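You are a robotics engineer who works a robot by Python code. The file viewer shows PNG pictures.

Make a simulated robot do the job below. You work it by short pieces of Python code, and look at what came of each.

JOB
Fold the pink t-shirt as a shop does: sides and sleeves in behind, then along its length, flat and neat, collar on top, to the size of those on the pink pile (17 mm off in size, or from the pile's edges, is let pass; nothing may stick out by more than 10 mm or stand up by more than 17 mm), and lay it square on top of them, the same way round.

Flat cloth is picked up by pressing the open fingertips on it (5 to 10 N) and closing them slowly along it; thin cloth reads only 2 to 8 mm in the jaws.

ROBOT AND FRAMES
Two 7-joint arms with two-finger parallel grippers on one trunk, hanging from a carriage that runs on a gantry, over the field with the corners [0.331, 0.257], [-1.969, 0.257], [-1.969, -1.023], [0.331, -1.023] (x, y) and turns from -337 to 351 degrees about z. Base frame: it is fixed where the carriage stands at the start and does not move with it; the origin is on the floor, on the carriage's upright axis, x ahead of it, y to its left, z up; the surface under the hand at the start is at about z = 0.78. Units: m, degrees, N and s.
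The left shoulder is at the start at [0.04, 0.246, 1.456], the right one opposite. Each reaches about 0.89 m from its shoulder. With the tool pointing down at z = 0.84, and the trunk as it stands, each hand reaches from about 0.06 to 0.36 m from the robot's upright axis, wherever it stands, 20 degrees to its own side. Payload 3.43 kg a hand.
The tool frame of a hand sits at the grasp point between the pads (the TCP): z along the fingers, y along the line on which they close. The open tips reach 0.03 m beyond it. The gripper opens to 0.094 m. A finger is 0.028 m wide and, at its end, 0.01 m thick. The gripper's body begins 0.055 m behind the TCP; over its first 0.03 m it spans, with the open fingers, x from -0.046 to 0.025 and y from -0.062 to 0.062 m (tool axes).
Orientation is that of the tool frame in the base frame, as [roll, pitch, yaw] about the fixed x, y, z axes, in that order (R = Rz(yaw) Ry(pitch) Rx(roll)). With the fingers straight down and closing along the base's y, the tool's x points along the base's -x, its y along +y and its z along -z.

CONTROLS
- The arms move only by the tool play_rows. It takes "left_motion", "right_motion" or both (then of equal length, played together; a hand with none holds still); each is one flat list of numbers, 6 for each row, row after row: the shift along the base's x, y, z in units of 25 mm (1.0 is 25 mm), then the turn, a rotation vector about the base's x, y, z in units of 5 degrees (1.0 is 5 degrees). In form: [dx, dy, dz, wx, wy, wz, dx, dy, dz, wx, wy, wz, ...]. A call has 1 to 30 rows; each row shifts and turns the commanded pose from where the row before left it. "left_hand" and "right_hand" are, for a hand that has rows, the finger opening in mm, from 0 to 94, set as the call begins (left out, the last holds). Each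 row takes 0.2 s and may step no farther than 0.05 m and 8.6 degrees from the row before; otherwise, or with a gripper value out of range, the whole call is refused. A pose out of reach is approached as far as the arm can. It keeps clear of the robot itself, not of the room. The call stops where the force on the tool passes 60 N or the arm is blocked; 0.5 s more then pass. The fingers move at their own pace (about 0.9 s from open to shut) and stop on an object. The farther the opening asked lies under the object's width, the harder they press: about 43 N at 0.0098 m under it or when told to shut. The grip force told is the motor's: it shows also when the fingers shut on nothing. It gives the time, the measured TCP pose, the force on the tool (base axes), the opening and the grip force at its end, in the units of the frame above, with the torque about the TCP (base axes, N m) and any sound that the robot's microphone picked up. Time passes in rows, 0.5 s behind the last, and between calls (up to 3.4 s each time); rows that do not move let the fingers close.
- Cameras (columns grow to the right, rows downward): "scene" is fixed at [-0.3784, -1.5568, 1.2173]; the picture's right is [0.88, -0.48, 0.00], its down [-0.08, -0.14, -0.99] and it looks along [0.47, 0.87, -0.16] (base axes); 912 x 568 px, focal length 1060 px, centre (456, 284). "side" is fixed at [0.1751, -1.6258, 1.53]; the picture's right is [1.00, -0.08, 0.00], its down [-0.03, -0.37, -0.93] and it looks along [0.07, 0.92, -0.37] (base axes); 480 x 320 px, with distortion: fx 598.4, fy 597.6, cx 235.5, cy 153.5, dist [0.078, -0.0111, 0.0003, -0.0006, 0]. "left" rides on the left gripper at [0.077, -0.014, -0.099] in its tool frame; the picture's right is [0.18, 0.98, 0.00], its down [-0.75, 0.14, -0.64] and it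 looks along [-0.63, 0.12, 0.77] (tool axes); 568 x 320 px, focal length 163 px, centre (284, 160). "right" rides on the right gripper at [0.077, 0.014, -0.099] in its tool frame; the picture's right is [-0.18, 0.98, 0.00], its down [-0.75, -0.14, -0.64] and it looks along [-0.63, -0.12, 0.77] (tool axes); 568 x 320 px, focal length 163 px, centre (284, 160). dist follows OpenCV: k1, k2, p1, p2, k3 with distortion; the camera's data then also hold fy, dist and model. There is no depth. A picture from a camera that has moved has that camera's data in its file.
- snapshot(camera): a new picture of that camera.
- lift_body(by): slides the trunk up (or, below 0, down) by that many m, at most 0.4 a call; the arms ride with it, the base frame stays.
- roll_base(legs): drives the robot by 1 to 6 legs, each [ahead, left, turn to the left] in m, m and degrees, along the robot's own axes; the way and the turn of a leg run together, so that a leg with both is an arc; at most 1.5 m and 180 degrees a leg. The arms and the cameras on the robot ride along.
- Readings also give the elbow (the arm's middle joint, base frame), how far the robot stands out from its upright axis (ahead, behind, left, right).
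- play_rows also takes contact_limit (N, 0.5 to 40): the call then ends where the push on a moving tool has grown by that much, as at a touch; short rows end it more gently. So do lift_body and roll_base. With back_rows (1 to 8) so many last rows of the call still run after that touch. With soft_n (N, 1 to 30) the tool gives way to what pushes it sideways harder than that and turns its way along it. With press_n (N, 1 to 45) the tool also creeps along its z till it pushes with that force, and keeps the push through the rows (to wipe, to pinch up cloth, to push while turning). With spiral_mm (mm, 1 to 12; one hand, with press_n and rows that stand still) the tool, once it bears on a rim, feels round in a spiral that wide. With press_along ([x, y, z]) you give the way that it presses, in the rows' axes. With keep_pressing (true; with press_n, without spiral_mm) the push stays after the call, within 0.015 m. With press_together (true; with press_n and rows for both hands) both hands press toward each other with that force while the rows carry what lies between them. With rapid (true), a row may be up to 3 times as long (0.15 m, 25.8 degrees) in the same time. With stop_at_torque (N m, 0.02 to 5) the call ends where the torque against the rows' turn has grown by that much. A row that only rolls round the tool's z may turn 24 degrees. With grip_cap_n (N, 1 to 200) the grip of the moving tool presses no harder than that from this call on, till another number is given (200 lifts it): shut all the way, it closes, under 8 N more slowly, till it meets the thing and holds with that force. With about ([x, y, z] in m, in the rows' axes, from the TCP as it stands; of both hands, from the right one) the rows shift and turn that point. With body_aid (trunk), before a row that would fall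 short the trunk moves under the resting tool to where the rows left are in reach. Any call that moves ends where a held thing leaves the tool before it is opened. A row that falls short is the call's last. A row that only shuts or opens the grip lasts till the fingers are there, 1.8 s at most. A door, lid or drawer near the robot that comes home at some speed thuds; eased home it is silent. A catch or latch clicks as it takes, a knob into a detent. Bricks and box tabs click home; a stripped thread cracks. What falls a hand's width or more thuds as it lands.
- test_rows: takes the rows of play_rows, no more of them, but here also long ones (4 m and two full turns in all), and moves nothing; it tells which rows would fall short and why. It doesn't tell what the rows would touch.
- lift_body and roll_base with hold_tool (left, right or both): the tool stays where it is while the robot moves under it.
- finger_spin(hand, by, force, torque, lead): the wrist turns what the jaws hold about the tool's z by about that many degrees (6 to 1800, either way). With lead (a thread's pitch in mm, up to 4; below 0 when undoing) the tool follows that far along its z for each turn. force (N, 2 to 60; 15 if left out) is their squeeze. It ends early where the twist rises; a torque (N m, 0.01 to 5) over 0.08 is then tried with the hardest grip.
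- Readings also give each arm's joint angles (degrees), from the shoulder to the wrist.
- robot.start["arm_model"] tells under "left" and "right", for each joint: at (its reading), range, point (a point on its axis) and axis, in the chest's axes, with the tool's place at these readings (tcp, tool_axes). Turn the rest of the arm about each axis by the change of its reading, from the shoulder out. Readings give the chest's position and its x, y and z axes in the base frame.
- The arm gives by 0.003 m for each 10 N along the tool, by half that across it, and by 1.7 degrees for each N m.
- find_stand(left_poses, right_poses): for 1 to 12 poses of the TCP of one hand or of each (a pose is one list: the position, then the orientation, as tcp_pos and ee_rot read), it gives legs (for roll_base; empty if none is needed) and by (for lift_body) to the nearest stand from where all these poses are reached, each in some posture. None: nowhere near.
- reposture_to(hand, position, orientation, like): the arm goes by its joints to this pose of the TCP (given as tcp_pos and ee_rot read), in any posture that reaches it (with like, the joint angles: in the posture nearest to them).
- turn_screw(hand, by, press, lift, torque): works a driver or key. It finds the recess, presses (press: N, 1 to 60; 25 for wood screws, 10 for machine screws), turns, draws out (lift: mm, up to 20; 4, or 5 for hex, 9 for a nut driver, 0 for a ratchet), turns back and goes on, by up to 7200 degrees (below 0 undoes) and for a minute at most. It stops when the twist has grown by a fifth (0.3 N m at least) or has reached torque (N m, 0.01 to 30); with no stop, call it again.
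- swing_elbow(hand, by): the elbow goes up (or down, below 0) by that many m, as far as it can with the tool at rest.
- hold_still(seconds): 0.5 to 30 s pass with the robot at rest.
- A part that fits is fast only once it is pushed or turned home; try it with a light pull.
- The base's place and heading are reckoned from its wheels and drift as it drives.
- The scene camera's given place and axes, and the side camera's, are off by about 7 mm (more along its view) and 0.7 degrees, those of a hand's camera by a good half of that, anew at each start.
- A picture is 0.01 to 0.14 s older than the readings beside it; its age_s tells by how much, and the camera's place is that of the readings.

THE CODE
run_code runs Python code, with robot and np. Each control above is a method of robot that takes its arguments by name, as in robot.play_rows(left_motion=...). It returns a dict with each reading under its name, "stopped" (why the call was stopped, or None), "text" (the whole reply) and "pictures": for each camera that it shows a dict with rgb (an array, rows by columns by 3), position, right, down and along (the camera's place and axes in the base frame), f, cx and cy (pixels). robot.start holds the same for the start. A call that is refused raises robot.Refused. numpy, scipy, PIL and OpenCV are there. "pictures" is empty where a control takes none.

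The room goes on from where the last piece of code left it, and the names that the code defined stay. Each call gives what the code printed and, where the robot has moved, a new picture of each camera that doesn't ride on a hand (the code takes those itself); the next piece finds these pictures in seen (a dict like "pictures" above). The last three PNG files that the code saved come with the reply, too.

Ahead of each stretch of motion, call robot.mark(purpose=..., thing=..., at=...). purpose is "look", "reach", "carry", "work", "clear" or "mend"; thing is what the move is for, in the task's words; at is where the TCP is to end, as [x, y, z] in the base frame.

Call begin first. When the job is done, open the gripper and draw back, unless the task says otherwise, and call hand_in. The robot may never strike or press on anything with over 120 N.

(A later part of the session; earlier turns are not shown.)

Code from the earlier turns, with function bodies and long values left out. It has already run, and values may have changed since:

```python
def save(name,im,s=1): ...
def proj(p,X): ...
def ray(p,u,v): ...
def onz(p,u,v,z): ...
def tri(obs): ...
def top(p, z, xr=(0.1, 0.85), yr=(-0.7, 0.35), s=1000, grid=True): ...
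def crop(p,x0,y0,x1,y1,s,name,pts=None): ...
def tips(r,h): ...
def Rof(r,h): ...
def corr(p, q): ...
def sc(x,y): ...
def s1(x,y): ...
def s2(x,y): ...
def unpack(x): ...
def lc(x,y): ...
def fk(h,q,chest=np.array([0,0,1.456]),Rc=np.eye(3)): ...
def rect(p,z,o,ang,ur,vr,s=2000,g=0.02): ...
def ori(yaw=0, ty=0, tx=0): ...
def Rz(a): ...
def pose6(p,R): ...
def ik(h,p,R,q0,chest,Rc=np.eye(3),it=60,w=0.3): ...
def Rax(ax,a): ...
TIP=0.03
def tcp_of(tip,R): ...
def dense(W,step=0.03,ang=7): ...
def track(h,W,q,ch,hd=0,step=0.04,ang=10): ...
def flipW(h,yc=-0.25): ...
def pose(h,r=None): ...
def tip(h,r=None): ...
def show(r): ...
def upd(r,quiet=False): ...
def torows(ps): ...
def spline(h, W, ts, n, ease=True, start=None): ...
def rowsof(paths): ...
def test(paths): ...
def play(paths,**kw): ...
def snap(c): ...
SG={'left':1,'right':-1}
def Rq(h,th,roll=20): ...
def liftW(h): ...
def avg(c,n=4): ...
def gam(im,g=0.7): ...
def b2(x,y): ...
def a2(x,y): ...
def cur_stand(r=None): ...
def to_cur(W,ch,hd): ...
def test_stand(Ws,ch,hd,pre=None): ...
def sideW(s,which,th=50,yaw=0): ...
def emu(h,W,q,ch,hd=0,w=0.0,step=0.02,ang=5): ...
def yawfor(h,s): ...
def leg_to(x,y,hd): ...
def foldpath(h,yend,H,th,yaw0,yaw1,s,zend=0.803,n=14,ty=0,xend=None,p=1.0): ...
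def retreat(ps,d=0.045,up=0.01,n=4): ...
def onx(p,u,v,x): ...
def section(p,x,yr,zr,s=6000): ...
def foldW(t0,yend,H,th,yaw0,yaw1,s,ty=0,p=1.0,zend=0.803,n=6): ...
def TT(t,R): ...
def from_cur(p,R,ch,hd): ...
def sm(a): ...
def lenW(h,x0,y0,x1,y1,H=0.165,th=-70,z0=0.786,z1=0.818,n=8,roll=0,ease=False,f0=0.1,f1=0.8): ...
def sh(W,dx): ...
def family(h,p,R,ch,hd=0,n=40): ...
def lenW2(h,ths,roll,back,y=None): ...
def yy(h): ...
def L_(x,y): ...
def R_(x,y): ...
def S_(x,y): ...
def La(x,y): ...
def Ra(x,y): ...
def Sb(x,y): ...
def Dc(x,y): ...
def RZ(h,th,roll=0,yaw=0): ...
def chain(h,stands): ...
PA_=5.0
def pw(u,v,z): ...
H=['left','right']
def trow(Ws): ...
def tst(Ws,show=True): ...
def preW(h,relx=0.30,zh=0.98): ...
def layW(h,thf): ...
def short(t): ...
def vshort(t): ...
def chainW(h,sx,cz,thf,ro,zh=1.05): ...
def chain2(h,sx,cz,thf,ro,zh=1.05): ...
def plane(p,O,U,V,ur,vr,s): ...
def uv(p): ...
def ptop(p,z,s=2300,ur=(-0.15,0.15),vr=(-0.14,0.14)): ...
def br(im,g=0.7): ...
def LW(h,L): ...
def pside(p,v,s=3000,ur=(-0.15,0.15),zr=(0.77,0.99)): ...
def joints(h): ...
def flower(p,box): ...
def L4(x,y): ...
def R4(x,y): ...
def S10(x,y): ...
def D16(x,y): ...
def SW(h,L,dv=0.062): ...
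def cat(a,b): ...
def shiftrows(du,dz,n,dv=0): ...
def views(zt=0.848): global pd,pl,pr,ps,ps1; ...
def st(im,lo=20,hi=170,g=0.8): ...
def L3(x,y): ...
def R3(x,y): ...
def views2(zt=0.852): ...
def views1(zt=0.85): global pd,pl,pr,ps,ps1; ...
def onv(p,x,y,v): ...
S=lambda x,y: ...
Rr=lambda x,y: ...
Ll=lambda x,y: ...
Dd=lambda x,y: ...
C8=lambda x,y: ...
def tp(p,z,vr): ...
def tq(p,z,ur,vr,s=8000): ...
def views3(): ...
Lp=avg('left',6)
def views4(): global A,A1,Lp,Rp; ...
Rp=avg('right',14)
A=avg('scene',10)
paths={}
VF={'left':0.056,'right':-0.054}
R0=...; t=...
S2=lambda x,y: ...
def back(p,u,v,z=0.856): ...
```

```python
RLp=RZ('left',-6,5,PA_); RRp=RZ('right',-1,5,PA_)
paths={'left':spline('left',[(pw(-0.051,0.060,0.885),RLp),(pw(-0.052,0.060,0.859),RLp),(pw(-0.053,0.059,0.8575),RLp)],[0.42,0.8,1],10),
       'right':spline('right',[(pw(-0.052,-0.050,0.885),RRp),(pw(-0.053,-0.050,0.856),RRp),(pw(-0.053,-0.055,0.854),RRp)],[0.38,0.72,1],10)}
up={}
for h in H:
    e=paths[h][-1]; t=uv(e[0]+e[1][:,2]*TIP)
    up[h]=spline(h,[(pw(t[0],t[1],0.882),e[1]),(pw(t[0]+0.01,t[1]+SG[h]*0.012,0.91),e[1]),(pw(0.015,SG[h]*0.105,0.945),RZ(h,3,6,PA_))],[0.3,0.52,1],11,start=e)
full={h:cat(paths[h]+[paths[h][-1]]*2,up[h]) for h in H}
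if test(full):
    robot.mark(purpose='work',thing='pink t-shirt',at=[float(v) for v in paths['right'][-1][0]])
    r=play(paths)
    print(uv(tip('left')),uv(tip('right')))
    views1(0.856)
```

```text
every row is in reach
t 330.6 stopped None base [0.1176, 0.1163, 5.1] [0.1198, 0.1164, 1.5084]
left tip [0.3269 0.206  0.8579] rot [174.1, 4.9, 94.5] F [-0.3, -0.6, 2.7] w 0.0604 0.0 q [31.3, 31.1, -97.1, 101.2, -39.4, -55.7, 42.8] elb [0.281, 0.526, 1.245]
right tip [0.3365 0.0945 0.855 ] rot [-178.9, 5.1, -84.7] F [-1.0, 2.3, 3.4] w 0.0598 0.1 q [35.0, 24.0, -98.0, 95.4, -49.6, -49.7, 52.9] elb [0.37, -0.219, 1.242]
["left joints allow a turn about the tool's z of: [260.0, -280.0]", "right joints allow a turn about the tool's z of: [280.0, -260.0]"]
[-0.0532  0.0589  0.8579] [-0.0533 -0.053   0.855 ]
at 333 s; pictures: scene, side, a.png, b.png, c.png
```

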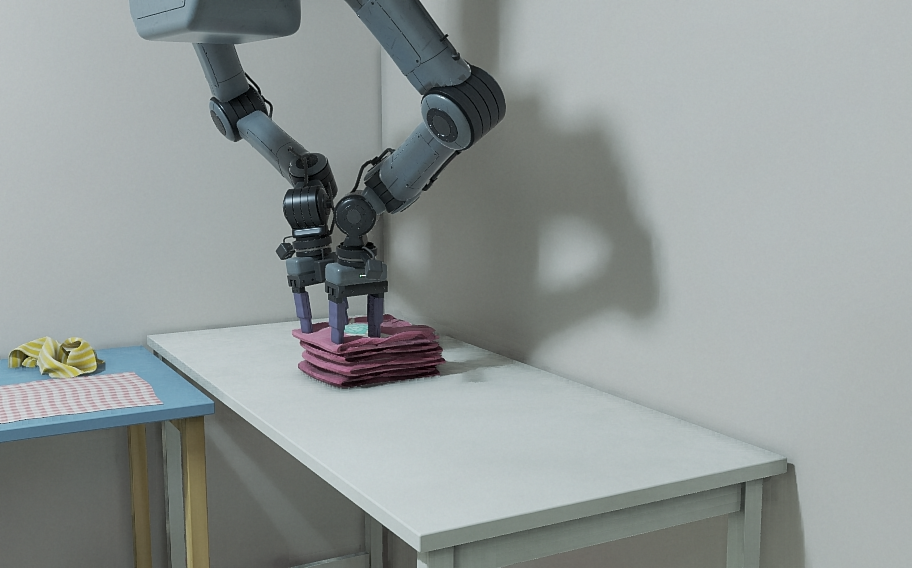

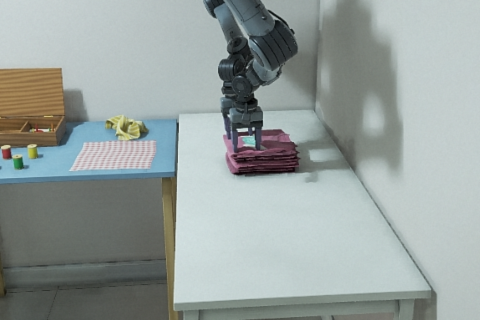

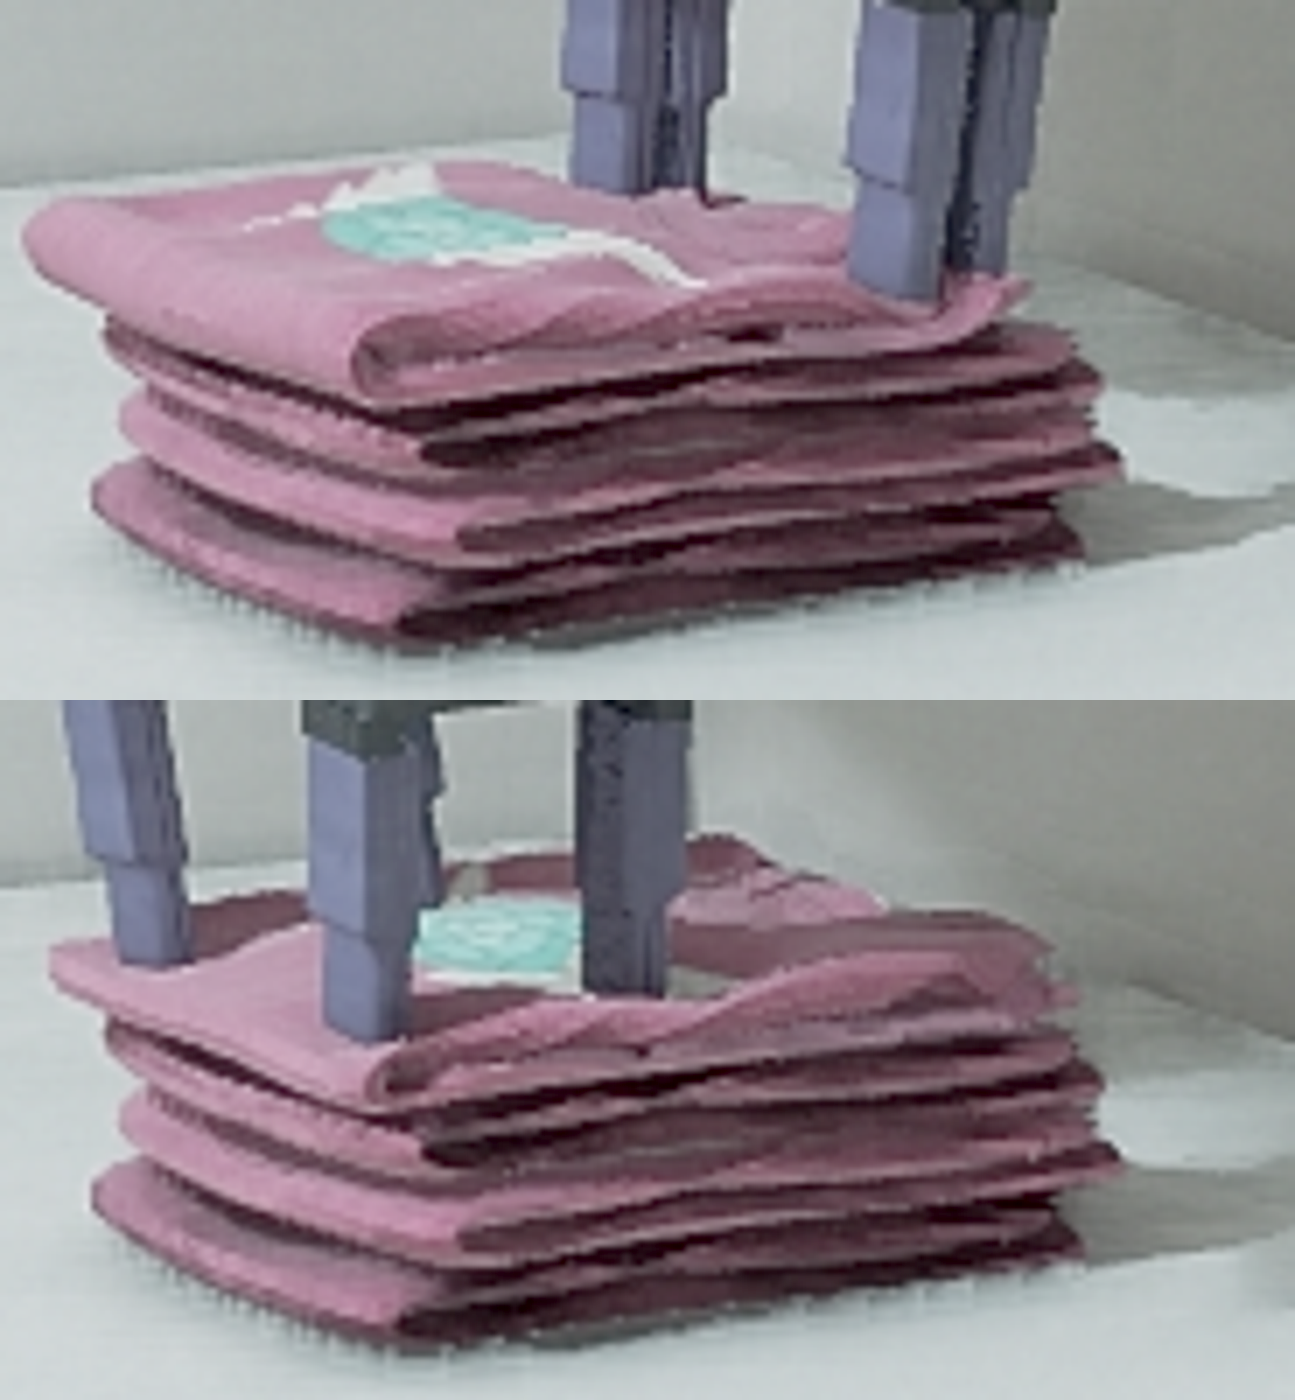

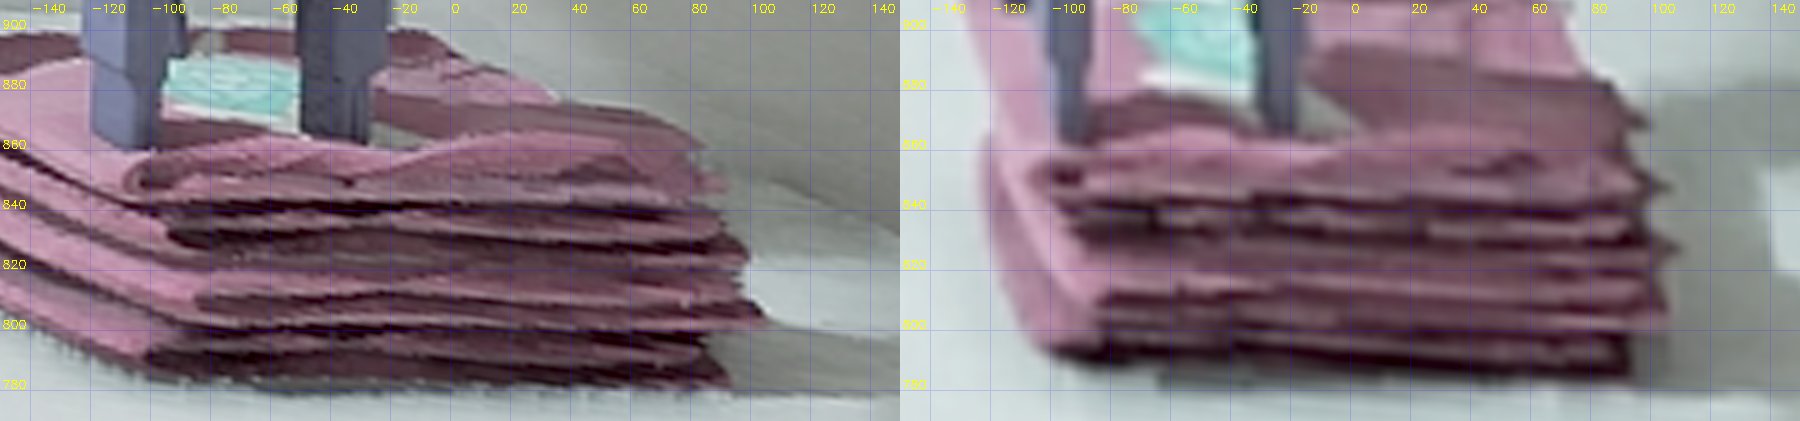

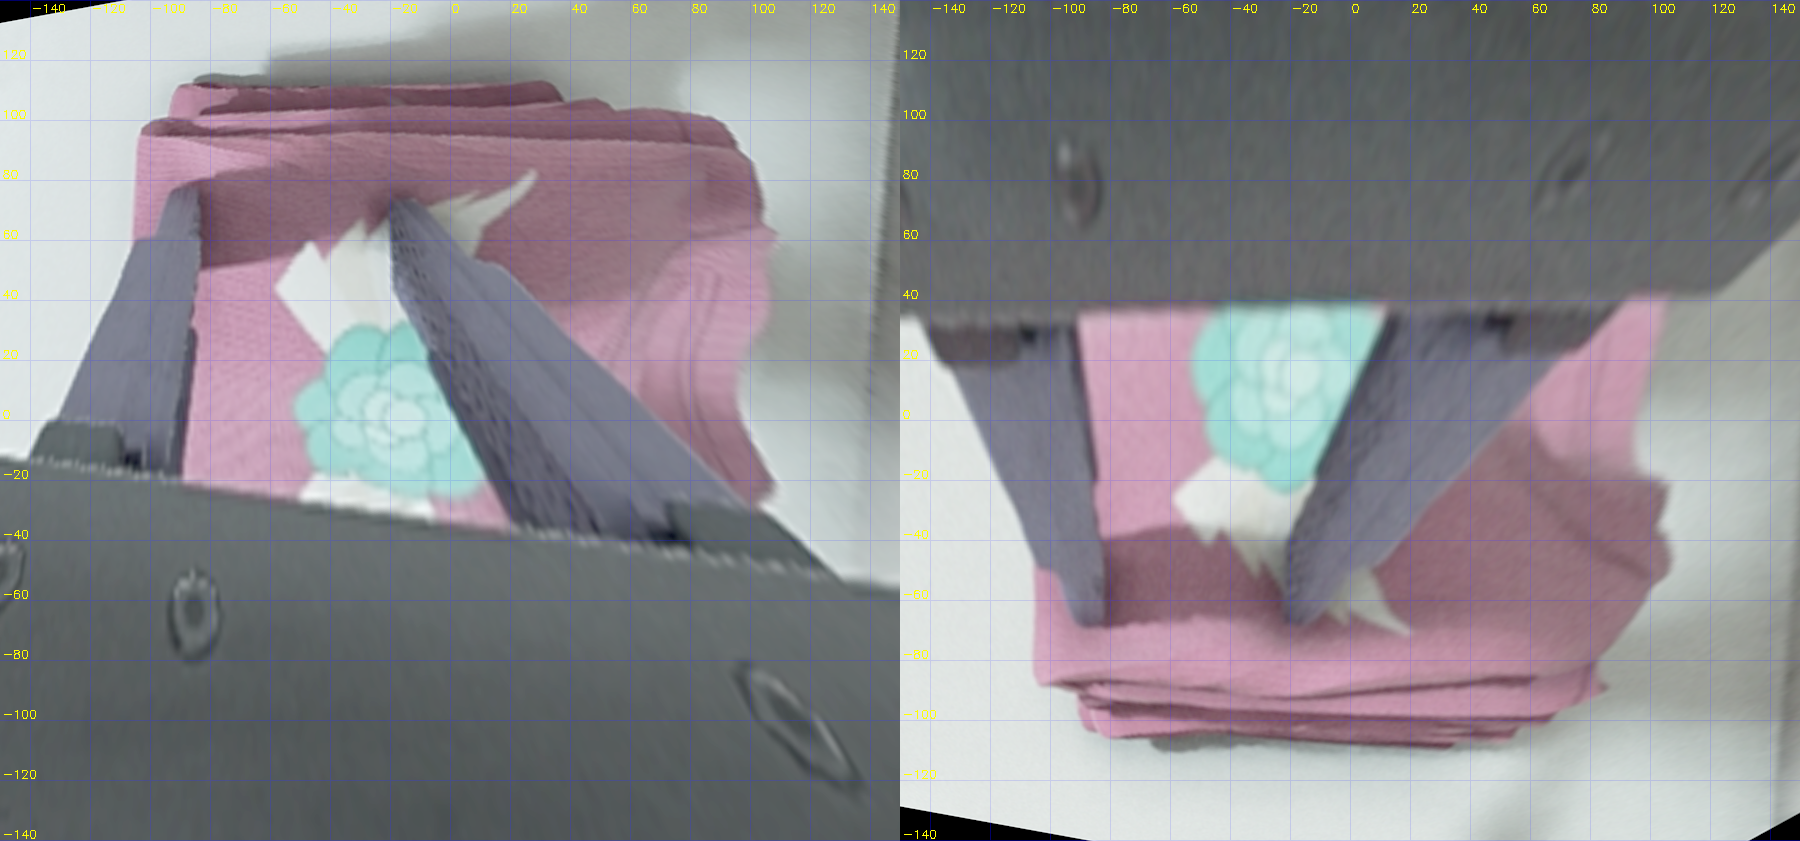

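```python
paths={}
for h in H:
    t=uv(tip(h)); R0=pose(h)[1]
    paths[h]=spline(h,[(pw(t[0],t[1],0.882),R0),(pw(t[0]+0.01,t[1]+SG[h]*0.012,0.91),R0),(pw(0.015,SG[h]*0.105,0.945),RZ(h,3,6,PA_))],[0.3,0.52,1],11)
if test(paths):
    robot.mark(purpose='clear',thing='pink t-shirt',at=[float(v) for v in paths['right'][-1][0]])
    r=play({h:paths[h][:5] for h in H})
    r=play({h:paths[h][4:] for h in H},left_hand=92,right_hand=92)
    views4()
    save('a.png',np.hstack([br(ptop(Lp,0.852,3000),0.6),br(ptop(Rp,0.852,3000),0.6)]))
    D=avg('side',4)
    save('c.png',np.vstack([np.hstack([br(pside(A,-0.090,zr=(0.80,0.91))),br(pside(D,-0.090,zr=(0.80,0.91)))]),np.hstack([br(pside(Rp,-0.090,zr=(0.80,0.91)),0.55),br(pside(Lp,0.093,zr=(0.80,0.91)),0.55)])]))
```

```text
every row is in reach
t 338.9 stopped None base [0.1176, 0.1163, 5.1] [0.1197, 0.1162, 1.5091]
left tip [0.3274 0.2065 0.8853] rot [174.1, 4.9, 94.6] F [0.1, -1.2, -1.5] w 0.0604 0.2 q [30.8, 32.5, -93.2, 105.9, -46.9, -58.0, 47.5] elb [0.278, 0.533, 1.248]
right tip [0.3376 0.092  0.8851] rot [-178.9, 4.8, -84.7] F [-0.8, 0.3, 0.0] w 0.0598 0.1 q [36.2, 25.0, -95.7, 100.6, -57.4, -51.2, 59.4] elb [0.376, -0.224, 1.249]
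["left joints allow a turn about the tool's z of: [260.0, -280.0]", "right joints allow a turn about the tool's z of: [290.0, -270.0]"]
t 340.7 stopped None base [0.1176, 0.1163, 5.1] [0.1198, 0.1161, 1.5092]
left tip [0.3911 0.257  0.9454] rot [-177.1, 6.1, 95.3] F [-0.1, -0.8, -1.1] w 0.0925 0.0 q [37.7, 36.9, -79.2, 107.0, -72.6, -39.5, 57.7] elb [0.305, 0.558, 1.284]
right tip [0.4098 0.0474 0.9449] rot [176.9, 5.6, -85.5] F [-1.5, -0.1, -0.1] w 0.092 0.1 q [43.3, 32.7, -86.2, 105.3, -71.3, -37.8, 62.8] elb [0.402, -0.264, 1.291]
["left joints allow a turn about the tool's z of: [250.0, -120.0]", "right joints allow a turn about the tool's z of: [110.0, -260.0]"]
at 341 s; pictures: scene, side, b.png, a.png, c.png
```

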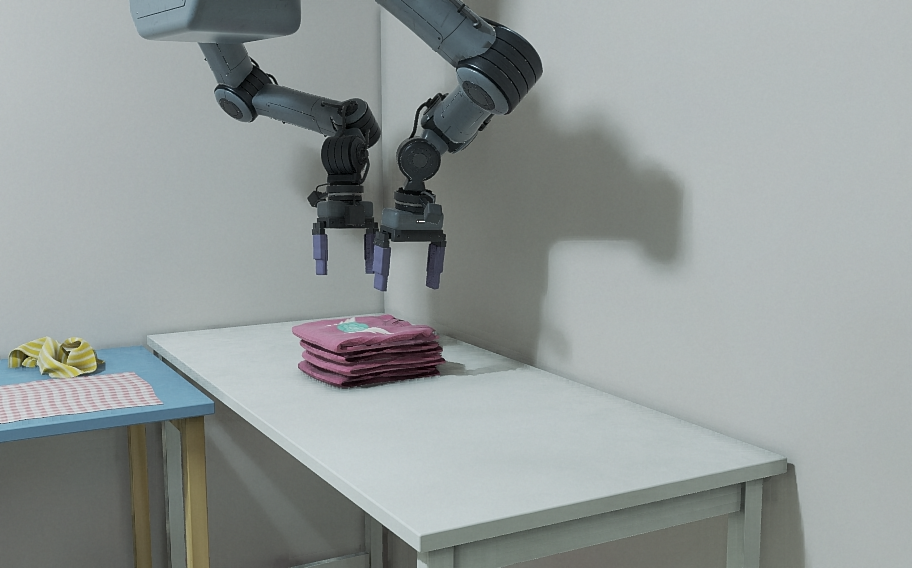

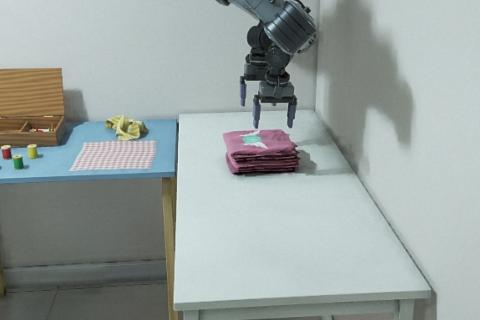

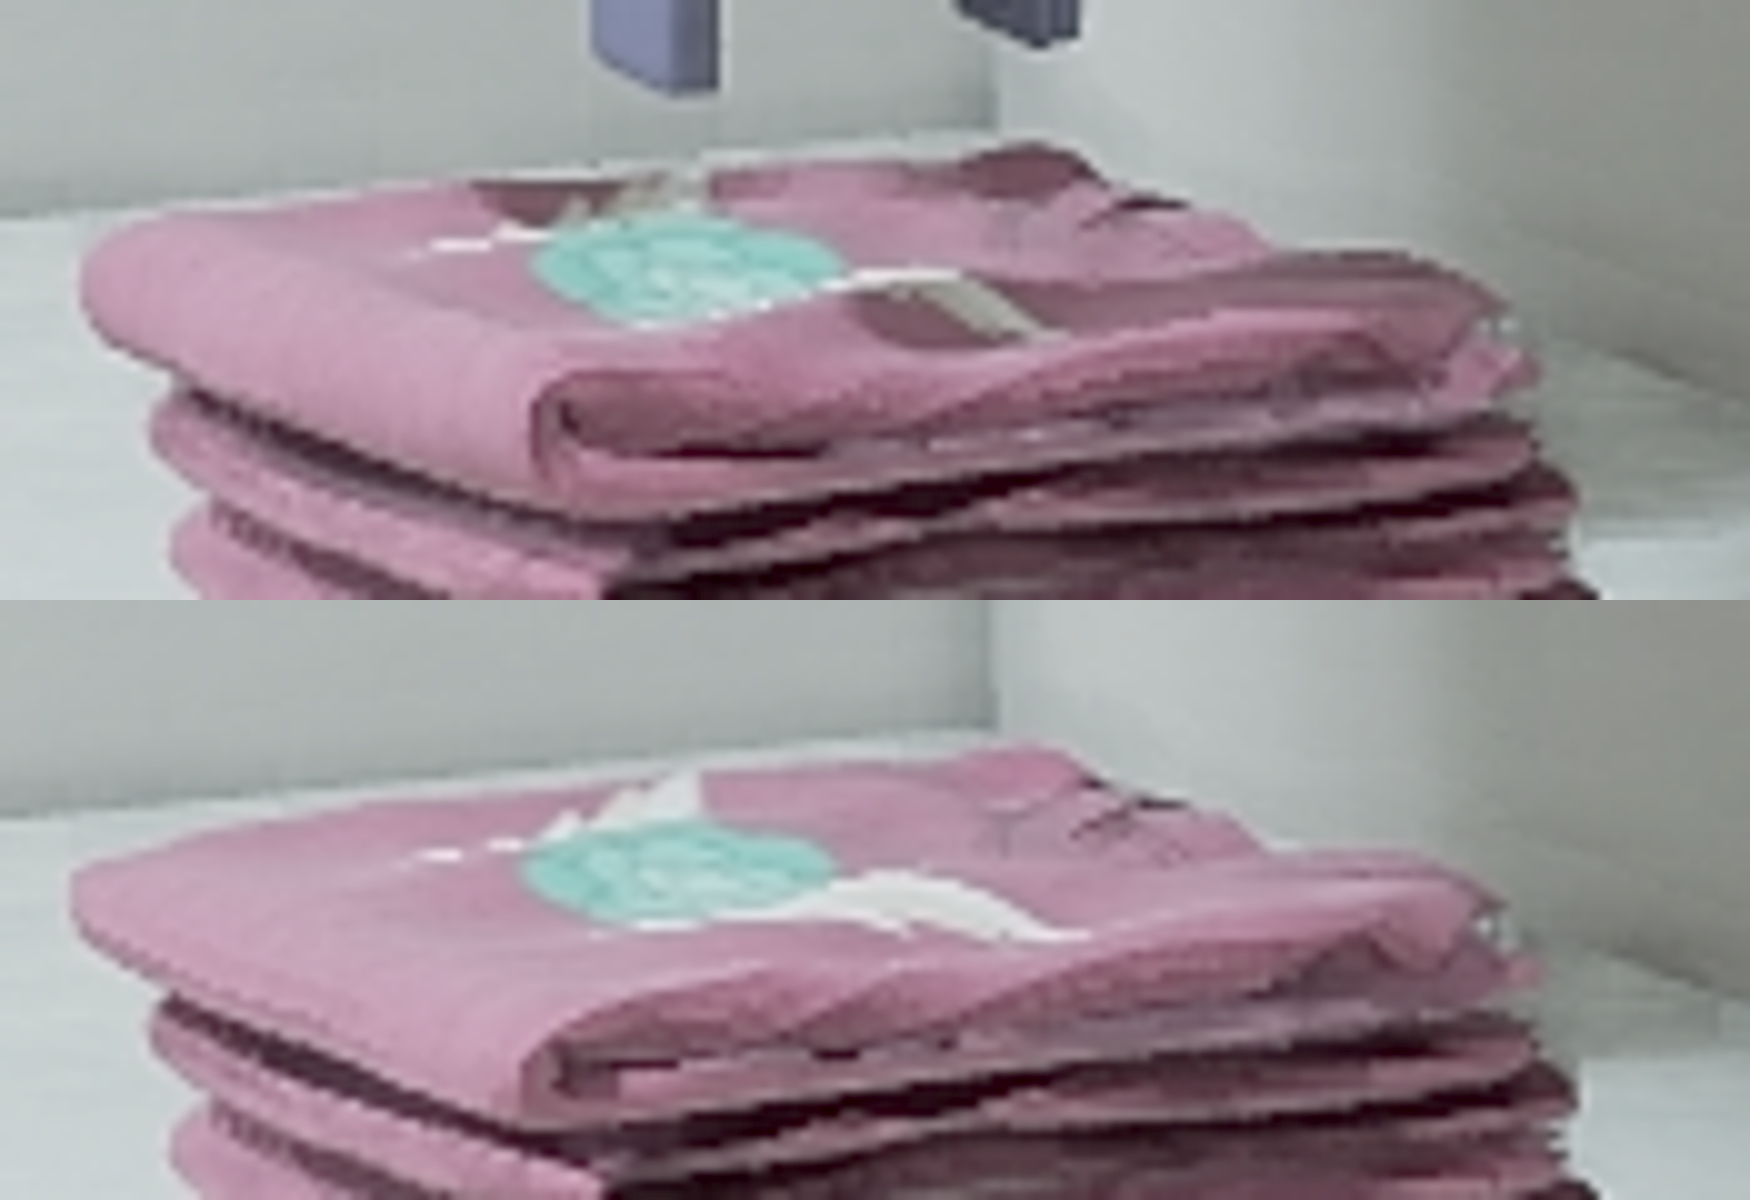

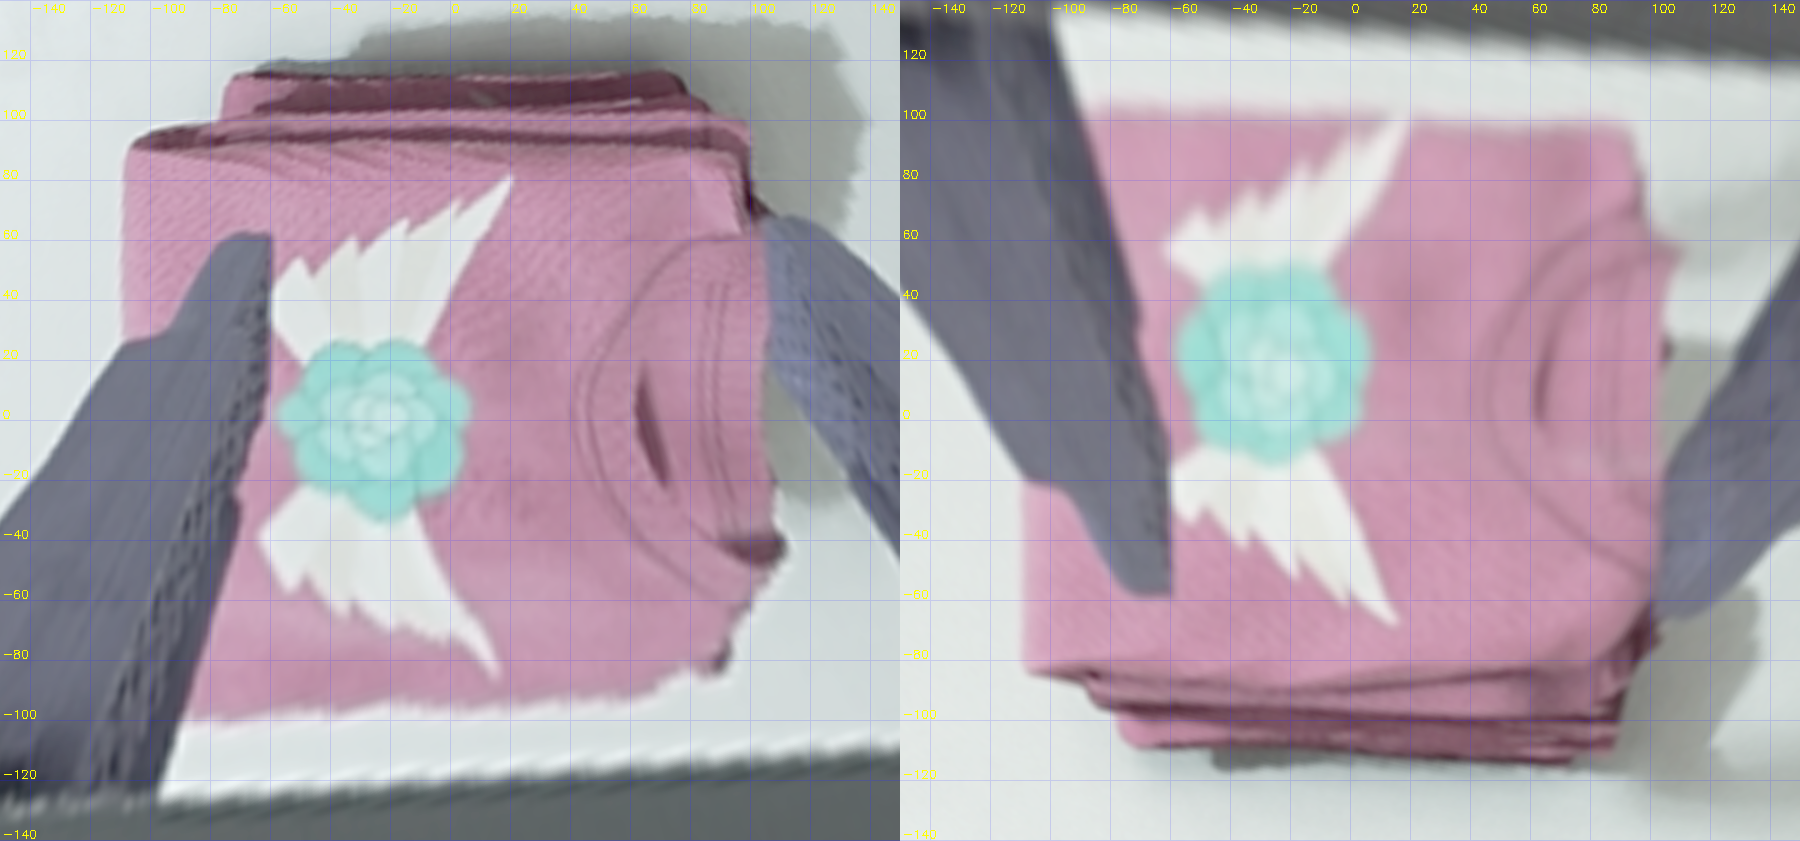

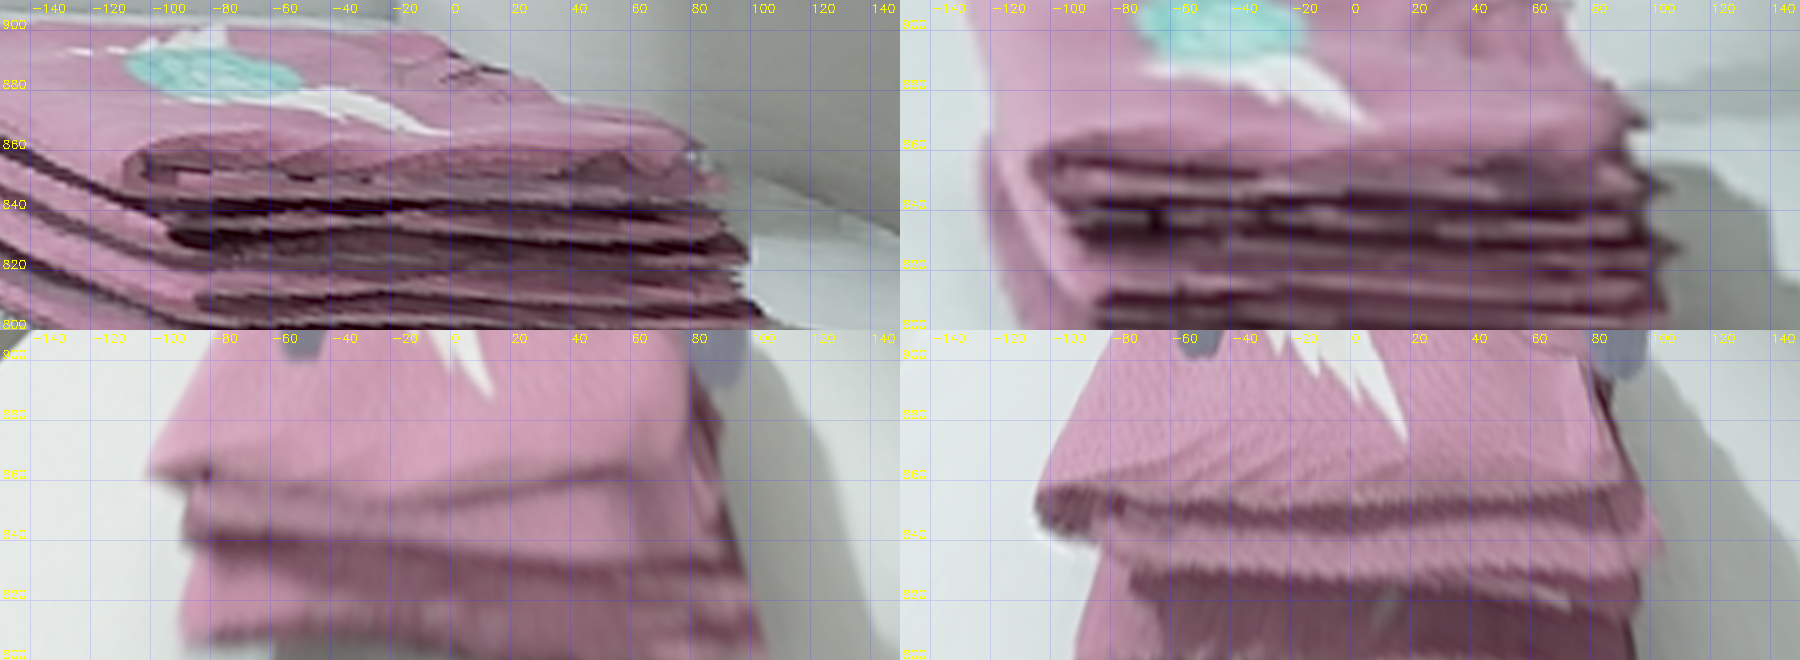

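```python
Lp=avg('left',8); Rp=avg('right',8)
save('a.png',np.vstack([st(tp(Lp,0.844,(0.05,0.12)),15,170,0.8),st(tp(Rp,0.844,(-0.12,-0.05)),30,200,0.8)]))
s0=robot.start['pictures']
save('b.png',np.vstack([np.hstack([s0['scene']['rgb'],A['rgb']])]))
save('c.png',np.hstack([s0['side']['rgb'],D['rgb']]),1.8)
for nm,(x,y),vs in [('l shoulder bump',(1030,745),[0.07,0.08,0.09]),('l edge',(820,765),[0.075,0.09]),('l edge2',(400,797),[0.06,0.075,0.09]),('r ridge',(920,870),[-0.025,-0.035,-0.045]),('r edge',(720,965),[-0.07,-0.08]),('r collar',(1380,850),[-0.035,-0.045,-0.055]),('r shoulder',(1300,895),[-0.06,-0.075])]:
    print(nm,[np.round(onv(A,*S2(x,y),v),3).tolist() for v in vs])
for k,a,b in [('wL tip',(21,81.5),(19.5,102)),('wR tip',(16,-87),(16,-69)),('flower',(-22,0),(-21,16)),('neck',(61.5,2),(61,12))]:
    X,e=tri([(Lp,*back(Lp,*a,0.852)),(Rp,*back(Rp,*b,0.852))]); print(k,np.round(uv(X),4))
```

```text
l shoulder bump [[0.082, 0.07, 0.866], [0.088, 0.08, 0.864], [0.094, 0.09, 0.862]]
l edge [[0.04, 0.075, 0.866], [0.049, 0.09, 0.863]]
l edge2 [[-0.054, 0.06, 0.872], [-0.047, 0.075, 0.869], [-0.039, 0.09, 0.866]]
r ridge [[0.004, -0.025, 0.866], [-0.002, -0.035, 0.868], [-0.007, -0.045, 0.871]]
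r edge [[-0.061, -0.07, 0.864], [-0.066, -0.08, 0.866]]
r collar [[0.094, -0.035, 0.862], [0.087, -0.045, 0.864], [0.081, -0.055, 0.866]]
r shoulder [[0.061, -0.06, 0.861], [0.052, -0.075, 0.864]]
wL tip [0.0195 0.0872 0.8626]
wR tip [ 0.0155 -0.0746  0.8613]
flower [-0.0205  0.0077  0.8604]
neck [0.0599 0.0068 0.8573]
at 341 s; pictures: a.png, b.png, c.png
```

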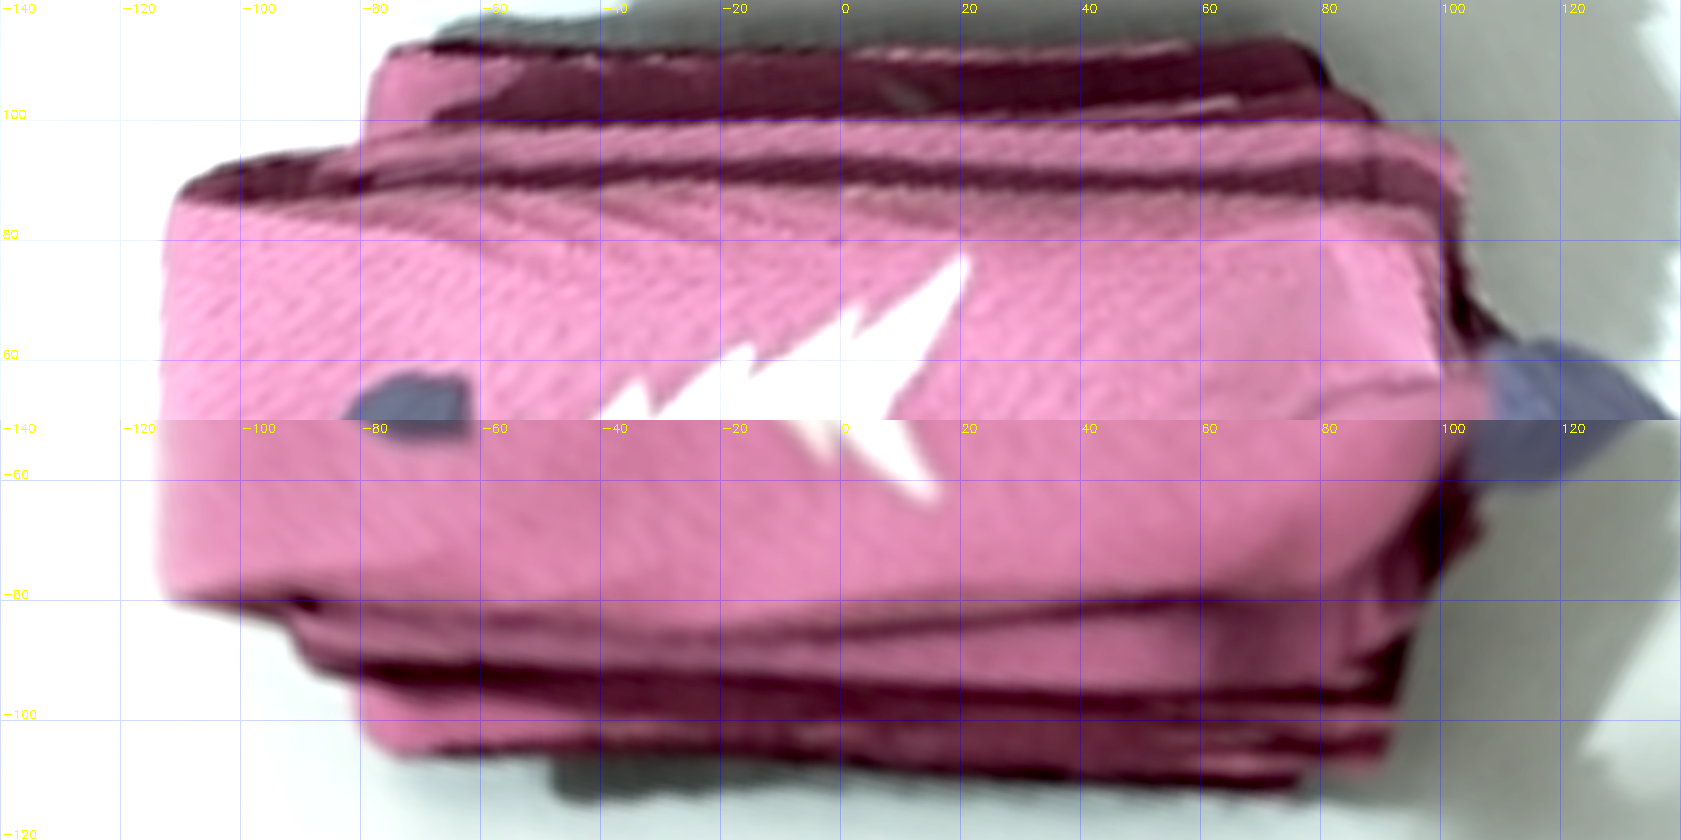

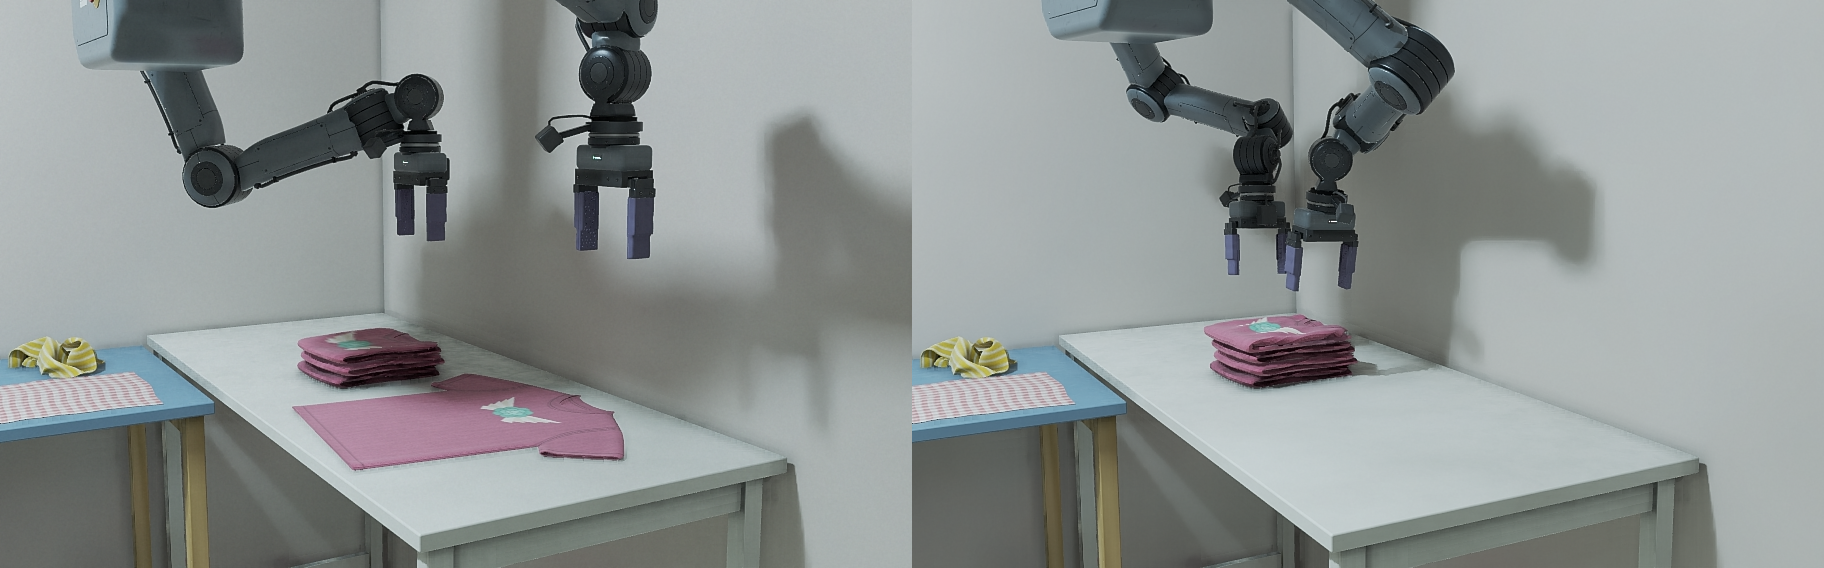

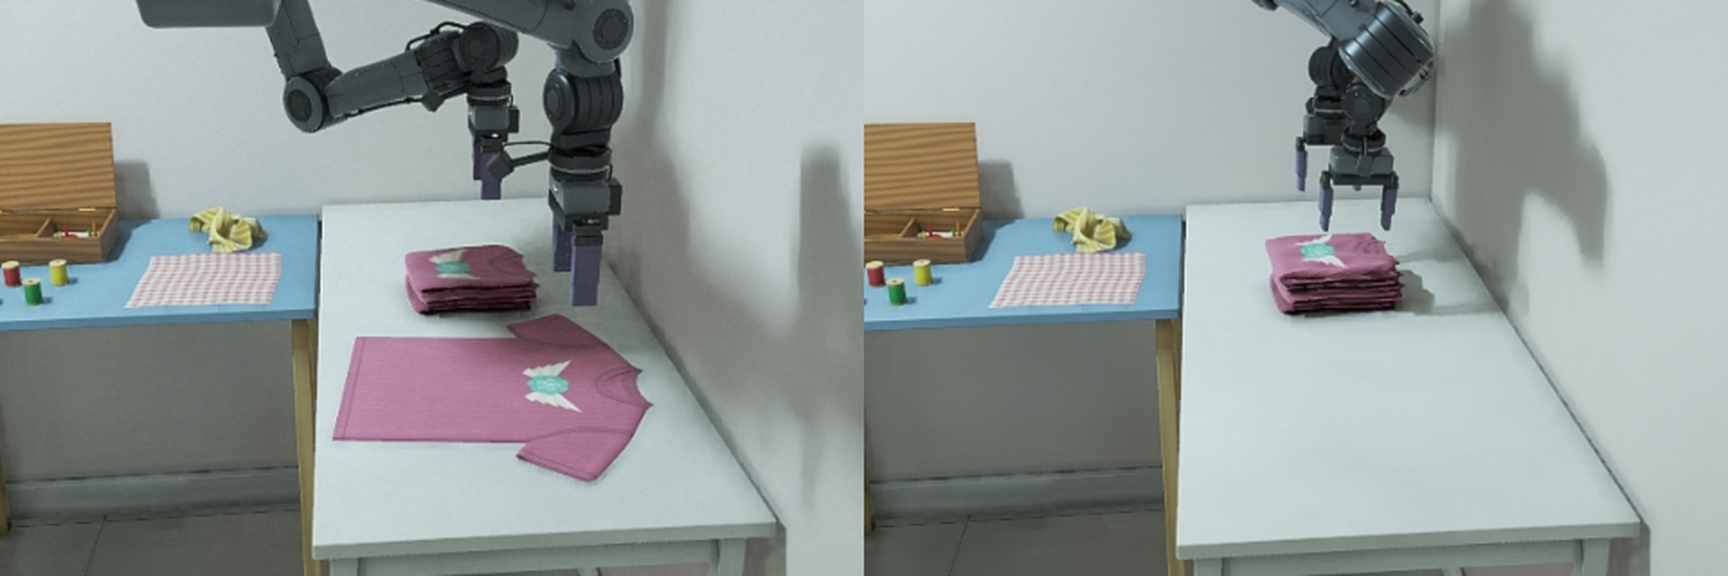

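```python
paths={h:spline(h,[(pw(-0.02,SG[h]*0.112,1.03),pose(h)[1])],[1],7) for h in H}
if test(paths):
    robot.mark(purpose='clear',thing='pink t-shirt',at=[float(v) for v in paths['right'][-1][0]])
    r=play(paths)
    views4()
    save('a.png',np.hstack([br(ptop(Lp,0.852,3000),0.6),br(ptop(Rp,0.852,3000),0.6)]))
    save('c.png',br(crop(A,275,295,470,400,7,None)))
```

```text
every row is in reach
t 342.6 stopped None base [0.1176, 0.1163, 5.1] [0.1198, 0.1161, 1.509]
left tip [0.355  0.2623 1.0289] rot [-177.1, 6.0, 95.2] F [-0.1, -0.1, -0.2] w 0.0925 0.1 q [61.0, 39.8, -99.7, 126.8, -73.4, -31.2, 82.3] elb [0.364, 0.578, 1.369]
right tip [0.3739 0.0378 1.0291] rot [177.0, 5.7, -85.5] F [0.3, 0.4, 0.1] w 0.092 0.0 q [64.7, 33.5, -103.5, 125.0, -72.5, -30.0, 87.6] elb [0.461, -0.264, 1.374]
["left joints allow a turn about the tool's z of: [260.0, -90.0]", "right joints allow a turn about the tool's z of: [80.0, -270.0]"]
at 343 s; pictures: scene, side, b.png, a.png, c.png
```

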